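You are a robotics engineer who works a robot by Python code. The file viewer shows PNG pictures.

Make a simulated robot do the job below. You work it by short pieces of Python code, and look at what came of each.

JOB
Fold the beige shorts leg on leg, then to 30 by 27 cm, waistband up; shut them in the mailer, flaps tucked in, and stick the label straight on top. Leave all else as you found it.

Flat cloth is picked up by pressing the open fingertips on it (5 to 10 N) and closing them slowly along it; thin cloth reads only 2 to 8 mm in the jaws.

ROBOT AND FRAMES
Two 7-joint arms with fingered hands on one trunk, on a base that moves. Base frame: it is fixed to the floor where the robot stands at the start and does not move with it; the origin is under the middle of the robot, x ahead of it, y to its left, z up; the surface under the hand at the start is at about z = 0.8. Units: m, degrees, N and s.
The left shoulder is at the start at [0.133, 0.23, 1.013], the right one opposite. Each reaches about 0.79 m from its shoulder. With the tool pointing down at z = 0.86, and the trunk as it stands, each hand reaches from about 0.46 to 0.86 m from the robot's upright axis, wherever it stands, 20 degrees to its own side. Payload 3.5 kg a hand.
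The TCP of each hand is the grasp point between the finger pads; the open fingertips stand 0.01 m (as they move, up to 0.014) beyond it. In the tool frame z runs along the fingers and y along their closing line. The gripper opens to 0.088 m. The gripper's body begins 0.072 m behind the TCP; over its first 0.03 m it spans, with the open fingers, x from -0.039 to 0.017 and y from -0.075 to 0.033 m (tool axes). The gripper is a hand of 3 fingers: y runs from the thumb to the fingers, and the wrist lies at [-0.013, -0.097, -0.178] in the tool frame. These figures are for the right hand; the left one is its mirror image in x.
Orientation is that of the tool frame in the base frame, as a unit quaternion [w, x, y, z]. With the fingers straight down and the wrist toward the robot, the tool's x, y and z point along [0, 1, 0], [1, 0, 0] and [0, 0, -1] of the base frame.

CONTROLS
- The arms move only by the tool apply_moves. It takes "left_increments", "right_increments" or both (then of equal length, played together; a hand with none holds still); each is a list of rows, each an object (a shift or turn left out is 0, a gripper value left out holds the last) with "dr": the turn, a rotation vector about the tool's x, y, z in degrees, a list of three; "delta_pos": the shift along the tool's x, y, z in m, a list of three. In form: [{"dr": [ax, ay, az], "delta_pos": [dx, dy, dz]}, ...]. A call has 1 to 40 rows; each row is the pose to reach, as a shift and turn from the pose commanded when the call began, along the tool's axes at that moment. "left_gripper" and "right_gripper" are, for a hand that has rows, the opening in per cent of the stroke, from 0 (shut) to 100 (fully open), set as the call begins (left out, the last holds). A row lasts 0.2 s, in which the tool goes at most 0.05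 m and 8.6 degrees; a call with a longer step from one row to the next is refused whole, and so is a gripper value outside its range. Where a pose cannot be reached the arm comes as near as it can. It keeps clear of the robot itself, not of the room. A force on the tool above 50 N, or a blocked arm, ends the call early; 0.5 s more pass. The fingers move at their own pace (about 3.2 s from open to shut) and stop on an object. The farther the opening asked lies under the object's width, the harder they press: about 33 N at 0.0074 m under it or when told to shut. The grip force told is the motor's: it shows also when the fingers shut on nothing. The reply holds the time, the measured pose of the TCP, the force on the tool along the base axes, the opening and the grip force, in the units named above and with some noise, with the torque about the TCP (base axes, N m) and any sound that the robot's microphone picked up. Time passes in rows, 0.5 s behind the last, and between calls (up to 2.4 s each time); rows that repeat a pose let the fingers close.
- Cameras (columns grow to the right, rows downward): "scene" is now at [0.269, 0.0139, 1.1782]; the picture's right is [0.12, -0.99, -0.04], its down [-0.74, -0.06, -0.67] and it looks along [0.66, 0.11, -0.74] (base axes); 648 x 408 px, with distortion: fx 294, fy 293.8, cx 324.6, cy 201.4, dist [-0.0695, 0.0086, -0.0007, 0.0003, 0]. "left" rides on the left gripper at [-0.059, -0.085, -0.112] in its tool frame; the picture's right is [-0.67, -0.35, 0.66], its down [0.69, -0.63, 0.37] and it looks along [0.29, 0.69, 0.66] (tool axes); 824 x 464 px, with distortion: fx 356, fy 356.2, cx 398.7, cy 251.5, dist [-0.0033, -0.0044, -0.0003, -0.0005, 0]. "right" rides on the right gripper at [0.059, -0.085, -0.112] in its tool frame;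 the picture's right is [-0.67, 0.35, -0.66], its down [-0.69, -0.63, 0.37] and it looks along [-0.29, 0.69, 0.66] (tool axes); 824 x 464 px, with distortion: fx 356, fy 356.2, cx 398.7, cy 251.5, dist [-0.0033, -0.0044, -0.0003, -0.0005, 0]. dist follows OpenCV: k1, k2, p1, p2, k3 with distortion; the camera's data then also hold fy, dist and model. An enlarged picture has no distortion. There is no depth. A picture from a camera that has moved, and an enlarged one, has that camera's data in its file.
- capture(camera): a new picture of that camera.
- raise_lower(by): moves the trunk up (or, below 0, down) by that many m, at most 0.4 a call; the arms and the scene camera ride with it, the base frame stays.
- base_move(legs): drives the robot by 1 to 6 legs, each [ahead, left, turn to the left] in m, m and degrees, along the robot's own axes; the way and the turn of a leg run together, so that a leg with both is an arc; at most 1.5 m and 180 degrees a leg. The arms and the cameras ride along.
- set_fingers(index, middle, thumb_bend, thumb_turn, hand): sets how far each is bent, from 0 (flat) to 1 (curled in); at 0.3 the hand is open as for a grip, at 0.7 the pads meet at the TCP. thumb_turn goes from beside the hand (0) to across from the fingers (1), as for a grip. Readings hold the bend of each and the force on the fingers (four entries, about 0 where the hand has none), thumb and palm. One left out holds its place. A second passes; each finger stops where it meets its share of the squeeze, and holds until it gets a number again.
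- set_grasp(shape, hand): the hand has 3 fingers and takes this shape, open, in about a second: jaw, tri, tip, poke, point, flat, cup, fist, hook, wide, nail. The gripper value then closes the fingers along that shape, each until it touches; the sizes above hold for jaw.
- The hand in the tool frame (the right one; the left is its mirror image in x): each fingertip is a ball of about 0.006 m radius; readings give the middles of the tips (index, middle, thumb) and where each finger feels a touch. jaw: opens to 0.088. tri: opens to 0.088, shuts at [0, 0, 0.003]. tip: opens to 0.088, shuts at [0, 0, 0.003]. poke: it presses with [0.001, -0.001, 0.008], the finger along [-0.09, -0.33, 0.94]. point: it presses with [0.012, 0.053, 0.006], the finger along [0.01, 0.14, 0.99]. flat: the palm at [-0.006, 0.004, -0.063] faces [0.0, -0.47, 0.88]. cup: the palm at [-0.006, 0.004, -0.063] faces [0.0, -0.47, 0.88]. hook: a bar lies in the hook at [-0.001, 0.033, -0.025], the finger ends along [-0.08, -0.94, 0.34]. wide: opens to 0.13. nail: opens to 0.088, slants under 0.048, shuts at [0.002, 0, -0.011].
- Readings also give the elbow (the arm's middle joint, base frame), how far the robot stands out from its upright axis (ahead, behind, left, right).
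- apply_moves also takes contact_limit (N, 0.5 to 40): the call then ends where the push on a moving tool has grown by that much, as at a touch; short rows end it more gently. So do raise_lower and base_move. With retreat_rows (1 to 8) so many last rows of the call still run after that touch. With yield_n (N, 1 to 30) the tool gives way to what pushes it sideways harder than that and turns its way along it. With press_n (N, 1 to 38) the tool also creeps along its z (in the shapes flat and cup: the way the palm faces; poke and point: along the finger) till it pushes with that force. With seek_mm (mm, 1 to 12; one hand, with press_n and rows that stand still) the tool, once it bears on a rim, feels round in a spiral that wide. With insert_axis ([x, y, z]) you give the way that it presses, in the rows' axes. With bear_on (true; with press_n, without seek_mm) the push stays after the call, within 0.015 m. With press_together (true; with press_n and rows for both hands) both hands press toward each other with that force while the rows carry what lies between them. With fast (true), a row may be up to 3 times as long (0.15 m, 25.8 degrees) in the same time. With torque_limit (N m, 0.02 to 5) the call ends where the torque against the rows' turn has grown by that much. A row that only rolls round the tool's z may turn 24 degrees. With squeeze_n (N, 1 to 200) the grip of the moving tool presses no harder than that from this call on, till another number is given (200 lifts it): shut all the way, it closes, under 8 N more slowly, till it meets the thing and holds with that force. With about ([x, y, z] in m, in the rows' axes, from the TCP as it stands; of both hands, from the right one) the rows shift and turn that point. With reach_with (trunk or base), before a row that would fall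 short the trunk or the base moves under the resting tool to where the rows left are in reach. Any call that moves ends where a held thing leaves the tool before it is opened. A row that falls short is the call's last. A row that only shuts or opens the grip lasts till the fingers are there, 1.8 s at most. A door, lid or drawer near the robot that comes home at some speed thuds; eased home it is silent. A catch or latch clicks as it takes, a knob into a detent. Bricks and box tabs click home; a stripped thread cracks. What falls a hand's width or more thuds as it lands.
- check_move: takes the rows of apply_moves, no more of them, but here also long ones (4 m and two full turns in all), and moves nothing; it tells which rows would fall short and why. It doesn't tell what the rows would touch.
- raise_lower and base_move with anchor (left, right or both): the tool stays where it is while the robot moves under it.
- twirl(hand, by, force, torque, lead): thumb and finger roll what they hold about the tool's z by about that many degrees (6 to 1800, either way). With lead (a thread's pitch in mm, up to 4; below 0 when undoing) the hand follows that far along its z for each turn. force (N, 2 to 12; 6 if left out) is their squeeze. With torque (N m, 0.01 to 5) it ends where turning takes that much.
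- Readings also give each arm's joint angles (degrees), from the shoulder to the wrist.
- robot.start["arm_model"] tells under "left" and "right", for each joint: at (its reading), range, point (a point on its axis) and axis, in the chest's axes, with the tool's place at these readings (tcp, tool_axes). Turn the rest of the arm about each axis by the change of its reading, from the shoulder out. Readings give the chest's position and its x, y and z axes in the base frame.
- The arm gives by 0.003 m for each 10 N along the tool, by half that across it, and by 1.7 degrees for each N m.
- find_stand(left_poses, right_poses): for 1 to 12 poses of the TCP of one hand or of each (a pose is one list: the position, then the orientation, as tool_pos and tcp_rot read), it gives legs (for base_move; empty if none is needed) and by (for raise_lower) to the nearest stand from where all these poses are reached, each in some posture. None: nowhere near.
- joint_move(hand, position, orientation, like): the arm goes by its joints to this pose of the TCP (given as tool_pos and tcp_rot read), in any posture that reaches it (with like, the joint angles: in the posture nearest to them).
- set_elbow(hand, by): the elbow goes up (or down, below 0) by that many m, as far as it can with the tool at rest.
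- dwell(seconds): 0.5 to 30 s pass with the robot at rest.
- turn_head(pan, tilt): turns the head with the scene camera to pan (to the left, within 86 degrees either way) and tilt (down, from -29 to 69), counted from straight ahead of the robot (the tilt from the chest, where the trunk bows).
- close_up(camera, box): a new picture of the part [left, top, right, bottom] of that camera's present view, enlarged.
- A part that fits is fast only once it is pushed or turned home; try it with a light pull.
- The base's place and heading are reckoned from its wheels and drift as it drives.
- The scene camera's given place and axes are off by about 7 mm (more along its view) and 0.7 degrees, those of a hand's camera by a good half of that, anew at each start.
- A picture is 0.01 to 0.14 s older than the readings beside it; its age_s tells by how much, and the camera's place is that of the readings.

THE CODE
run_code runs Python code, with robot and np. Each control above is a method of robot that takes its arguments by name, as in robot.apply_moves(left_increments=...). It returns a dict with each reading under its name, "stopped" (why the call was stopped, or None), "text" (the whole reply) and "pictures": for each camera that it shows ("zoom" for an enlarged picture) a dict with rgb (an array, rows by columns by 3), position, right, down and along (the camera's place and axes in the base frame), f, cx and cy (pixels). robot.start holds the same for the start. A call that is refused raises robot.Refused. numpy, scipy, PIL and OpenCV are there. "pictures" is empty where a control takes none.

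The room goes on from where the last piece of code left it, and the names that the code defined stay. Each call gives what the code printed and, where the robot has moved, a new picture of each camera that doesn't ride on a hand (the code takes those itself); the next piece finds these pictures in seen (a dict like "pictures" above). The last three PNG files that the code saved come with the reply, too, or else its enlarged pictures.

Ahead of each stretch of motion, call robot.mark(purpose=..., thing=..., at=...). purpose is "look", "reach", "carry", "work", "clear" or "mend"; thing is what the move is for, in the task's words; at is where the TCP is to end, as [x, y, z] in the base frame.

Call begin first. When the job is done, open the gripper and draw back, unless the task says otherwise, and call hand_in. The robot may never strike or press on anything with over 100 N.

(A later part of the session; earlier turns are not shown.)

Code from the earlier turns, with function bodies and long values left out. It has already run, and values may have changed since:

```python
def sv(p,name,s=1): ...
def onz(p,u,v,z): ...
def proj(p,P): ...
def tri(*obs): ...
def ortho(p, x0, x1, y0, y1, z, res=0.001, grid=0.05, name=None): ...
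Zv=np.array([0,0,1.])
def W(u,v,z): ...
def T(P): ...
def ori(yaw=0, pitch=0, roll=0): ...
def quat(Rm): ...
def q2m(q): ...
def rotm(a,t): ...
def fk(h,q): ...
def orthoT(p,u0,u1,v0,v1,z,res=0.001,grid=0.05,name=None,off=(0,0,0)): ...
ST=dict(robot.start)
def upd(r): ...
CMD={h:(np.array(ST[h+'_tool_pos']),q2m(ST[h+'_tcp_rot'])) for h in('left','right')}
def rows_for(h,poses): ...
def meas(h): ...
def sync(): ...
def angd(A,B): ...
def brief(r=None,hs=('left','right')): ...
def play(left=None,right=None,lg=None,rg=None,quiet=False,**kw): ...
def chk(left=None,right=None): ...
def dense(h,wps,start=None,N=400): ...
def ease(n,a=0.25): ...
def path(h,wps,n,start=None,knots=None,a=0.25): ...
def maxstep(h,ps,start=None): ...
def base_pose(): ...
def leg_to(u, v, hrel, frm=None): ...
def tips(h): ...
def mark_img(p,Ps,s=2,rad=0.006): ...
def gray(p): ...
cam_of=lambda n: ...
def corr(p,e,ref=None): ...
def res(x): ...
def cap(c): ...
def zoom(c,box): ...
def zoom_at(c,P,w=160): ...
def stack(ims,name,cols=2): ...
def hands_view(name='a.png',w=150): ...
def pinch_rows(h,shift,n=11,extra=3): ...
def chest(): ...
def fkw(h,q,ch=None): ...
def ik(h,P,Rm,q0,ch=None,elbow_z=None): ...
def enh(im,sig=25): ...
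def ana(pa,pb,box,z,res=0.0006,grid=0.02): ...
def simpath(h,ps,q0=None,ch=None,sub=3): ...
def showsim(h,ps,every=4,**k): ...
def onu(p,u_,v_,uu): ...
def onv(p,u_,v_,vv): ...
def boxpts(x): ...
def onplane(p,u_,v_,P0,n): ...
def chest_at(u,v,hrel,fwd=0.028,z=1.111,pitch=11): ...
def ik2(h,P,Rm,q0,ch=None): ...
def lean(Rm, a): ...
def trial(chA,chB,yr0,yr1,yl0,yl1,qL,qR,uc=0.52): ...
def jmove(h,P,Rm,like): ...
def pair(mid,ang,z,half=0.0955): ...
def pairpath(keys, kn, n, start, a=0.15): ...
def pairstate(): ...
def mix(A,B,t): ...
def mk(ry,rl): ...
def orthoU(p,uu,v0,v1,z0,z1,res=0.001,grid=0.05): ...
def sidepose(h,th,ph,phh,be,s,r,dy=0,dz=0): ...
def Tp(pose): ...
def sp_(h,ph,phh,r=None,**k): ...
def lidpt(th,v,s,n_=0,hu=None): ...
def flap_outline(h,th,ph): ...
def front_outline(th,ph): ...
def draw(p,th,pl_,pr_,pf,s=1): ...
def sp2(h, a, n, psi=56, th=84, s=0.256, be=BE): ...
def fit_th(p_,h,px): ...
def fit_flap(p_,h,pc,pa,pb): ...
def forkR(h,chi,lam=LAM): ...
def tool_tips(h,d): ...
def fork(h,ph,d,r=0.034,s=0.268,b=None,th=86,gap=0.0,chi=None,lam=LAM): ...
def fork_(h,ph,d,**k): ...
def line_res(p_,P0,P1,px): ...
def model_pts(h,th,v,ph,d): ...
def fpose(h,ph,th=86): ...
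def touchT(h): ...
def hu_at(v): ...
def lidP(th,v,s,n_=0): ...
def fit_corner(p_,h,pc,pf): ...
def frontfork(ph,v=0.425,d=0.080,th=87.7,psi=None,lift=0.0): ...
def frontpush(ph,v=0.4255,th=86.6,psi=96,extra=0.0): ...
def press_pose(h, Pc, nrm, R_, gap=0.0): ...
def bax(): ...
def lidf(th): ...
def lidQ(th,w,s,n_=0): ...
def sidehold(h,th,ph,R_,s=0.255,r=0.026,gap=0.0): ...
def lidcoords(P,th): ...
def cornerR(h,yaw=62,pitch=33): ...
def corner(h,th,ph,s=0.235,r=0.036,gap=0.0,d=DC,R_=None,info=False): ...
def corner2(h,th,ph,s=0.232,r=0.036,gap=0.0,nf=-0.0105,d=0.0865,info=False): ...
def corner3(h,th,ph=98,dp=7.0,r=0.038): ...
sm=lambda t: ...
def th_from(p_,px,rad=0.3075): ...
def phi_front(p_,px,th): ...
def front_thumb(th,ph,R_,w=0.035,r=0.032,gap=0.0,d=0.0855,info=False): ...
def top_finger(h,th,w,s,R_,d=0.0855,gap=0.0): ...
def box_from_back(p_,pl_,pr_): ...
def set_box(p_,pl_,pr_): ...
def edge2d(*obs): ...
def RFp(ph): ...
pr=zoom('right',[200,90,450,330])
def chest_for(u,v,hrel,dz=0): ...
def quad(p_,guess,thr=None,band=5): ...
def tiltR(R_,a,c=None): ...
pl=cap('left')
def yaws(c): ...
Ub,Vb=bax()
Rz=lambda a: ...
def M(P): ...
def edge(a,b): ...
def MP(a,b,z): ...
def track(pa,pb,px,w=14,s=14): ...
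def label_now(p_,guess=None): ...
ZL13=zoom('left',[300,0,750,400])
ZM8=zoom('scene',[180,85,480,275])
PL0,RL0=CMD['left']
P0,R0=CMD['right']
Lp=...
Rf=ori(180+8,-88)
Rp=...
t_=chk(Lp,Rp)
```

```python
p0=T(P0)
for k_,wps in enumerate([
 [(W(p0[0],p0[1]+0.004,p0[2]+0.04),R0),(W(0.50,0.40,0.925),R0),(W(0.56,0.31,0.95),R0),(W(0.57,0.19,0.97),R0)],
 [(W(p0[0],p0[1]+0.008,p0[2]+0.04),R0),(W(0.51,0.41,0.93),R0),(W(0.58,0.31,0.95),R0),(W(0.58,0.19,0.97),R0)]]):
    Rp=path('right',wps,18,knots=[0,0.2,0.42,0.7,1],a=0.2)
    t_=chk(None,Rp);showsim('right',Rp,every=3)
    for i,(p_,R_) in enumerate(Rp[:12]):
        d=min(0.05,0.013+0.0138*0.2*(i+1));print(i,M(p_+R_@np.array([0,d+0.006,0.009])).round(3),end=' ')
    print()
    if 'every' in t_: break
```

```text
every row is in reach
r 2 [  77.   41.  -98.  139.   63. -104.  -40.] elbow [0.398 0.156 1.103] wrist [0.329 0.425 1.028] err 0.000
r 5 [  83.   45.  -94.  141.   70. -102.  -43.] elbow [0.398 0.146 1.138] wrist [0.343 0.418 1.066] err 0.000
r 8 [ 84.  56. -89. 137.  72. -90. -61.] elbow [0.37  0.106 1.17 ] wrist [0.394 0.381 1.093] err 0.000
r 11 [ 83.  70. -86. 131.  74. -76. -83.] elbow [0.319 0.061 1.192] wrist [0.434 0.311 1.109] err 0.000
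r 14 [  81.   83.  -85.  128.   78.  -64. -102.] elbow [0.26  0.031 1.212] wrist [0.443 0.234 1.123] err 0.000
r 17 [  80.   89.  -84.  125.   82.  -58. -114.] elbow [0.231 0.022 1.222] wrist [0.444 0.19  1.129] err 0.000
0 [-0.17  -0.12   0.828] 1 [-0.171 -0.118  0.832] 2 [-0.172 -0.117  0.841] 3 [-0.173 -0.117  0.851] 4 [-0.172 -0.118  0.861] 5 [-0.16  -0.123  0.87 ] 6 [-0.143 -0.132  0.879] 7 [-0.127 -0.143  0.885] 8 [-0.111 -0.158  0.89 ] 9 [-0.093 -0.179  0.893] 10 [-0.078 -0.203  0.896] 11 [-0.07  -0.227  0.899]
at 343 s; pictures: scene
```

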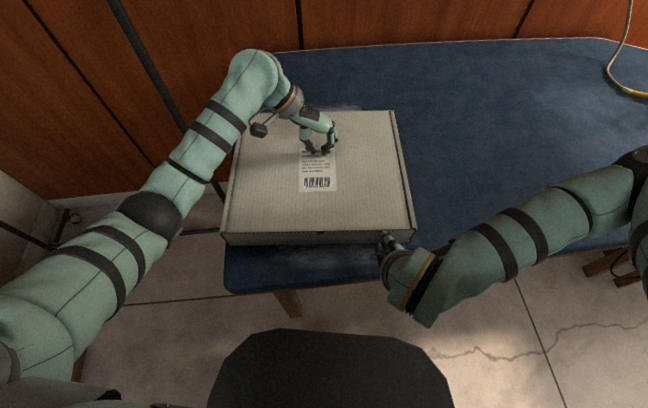

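```python
Rp=path('right',[(W(p0[0],p0[1]+0.008,p0[2]+0.05),R0),(W(0.503,0.405,0.942),R0),(W(0.565,0.31,0.965),R0),(W(0.57,0.19,0.98),R0)],18,knots=[0,0.21,0.43,0.7,1],a=0.2)
Lp=path('left',[(PL0+Zv*0.035,RL0),(W(0.63,0.64,0.97),ori(-78,5)),(W(0.60,0.72,1.00),ori(-66,8))],18,knots=[0,0.2,0.65,1],a=0.2)
t_=chk(Lp,Rp);assert 'every' in t_
robot.mark(purpose='clear',thing='mailer',at=[float(x) for x in Lp[-1][0]])
r=play(Lp,Rp,lg=100,rg=100)
ZM9=zoom('scene',[180,85,480,275]);ZLb=zoom('scene',[268,135,368,205]);pl=cap('left');pr=cap('right')
sv(ZM9,'a.png');sv(ZLb,'b.png');stack([pl,pr],'c.png')
```

```text
every row is in reach
left T [0.6024 0.7209 0.995 ] F [0.1 3.4 2.2] open 0.0821 grip 0.1 ff [0.0, 0.0, 0.0, 0.1, 0.1, 0.0] q [29.7, 48.6, 3.1, 116.6, 113.1, -105.0, 13.9]
right T [0.5708 0.1889 0.9761] F [1.9 2.5 3.4] open 0.0815 grip 0.1 ff [0.1, 0.1, 0.0, 0.0, 0.1, 0.1] q [78.7, 90.6, -81.0, 126.1, 83.7, -59.4, -114.9]
t 346.6 base [-0.0284, 0.5605, 6.3] chest [-0.0189, 0.5638, 1.1628] [-0.24, 0.215]
at 347 s; pictures: scene, a.png, b.png, c.png
```

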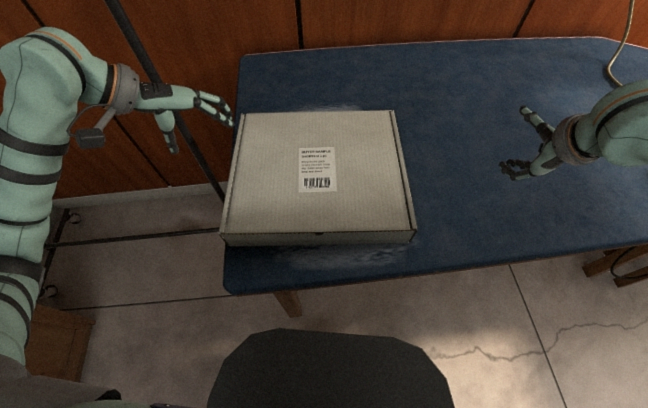

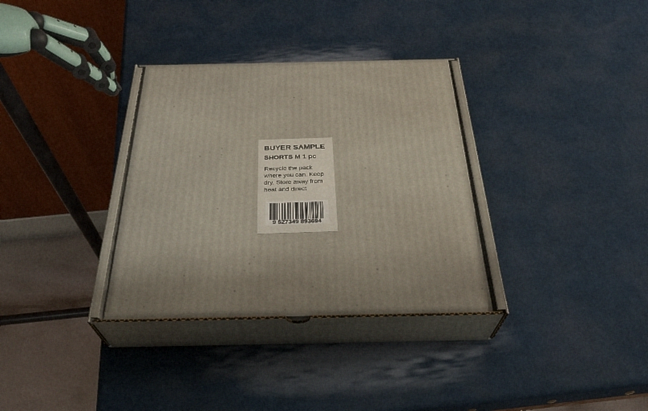

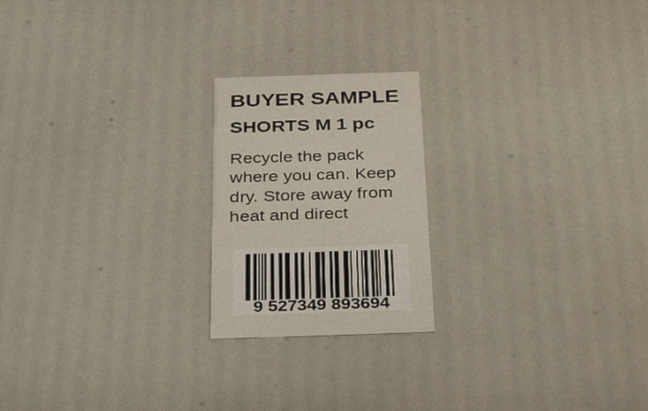

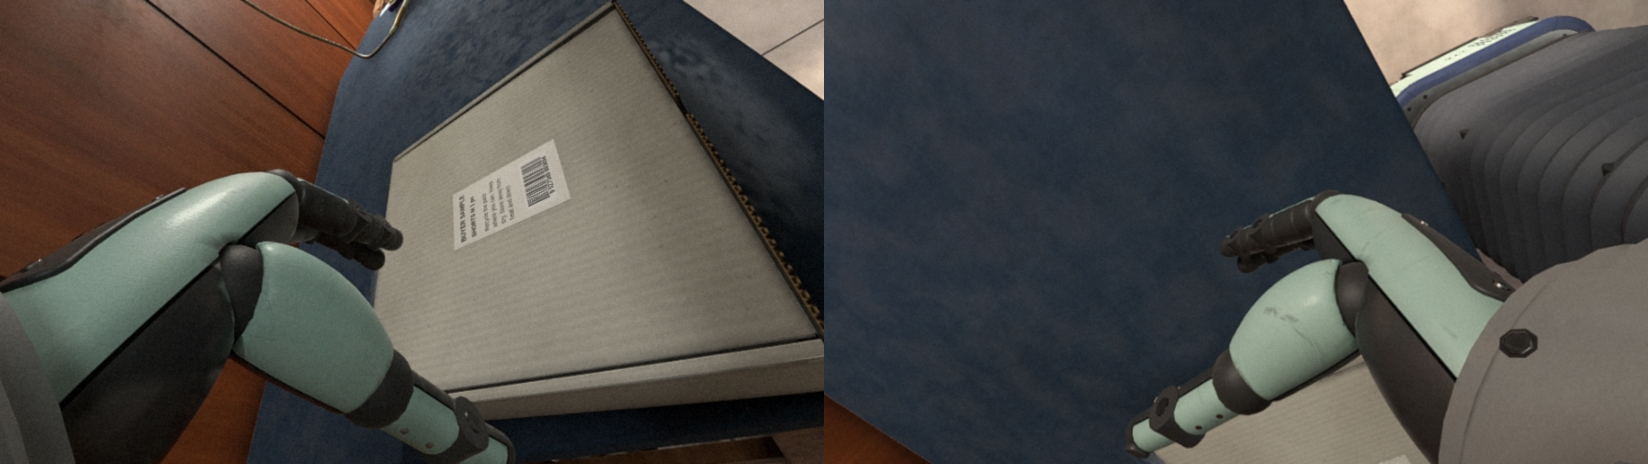

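```python
c=[T(onz(ZLb,*px,0.860)) for px in [(214,78),(419,71),(435,331),(210,338)]];print('label',yaws(c))
c2=[T(onz(ZM9,*px,0.862)) for px in [(135,66),(458,59),(509,313),(88,320)]];print('mailer',yaws(c2))
z2=zoom('scene',[210,205,320,270]);z3=zoom('scene',[325,205,435,270]);z4=zoom('scene',[225,95,410,135])
stack([z2,z3,z4,zoom('left',[560,0,824,420])],'a.png')
print(ST.get('stops so far'))
```

```text
label (array([-1.93, -2.07, -1.85, -2.13]), array([0.6206, 0.5333]), [0.1149, 0.0765, 0.1153, 0.0762])
mailer (array([-2.86, -2.71, -2.8 , -3.08]), array([0.6315, 0.5318]), [0.312, 0.3632, 0.3138, 0.364])
1, the hardest at 50 N
at 349 s; pictures: a.png
```

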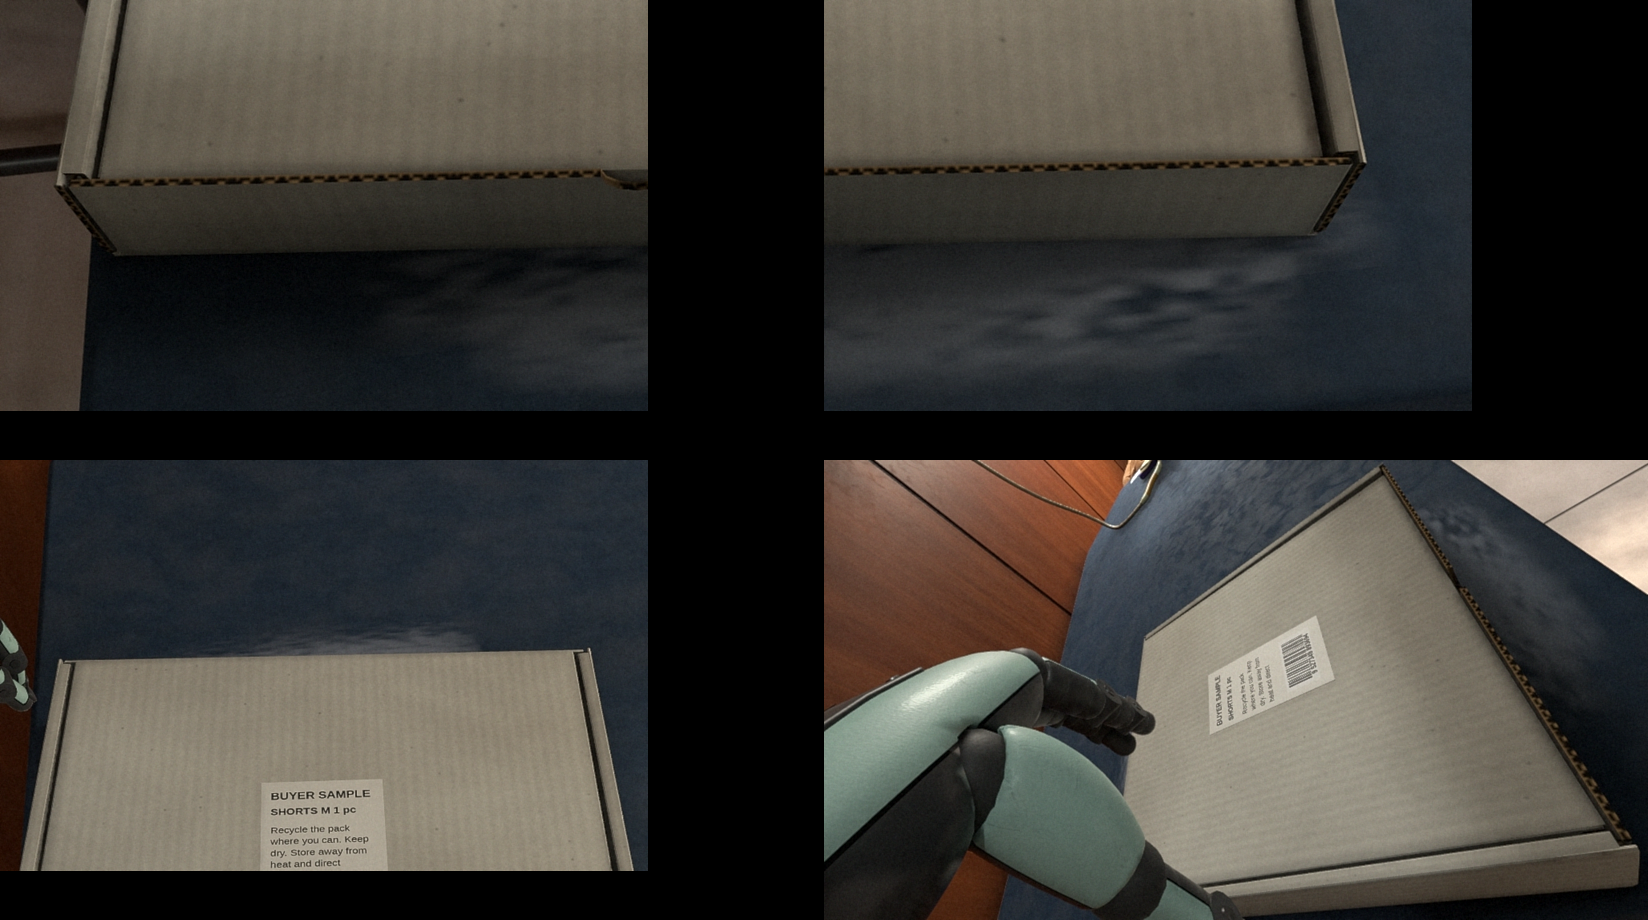

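Request:
hand_in()

```text
Handed in.
```

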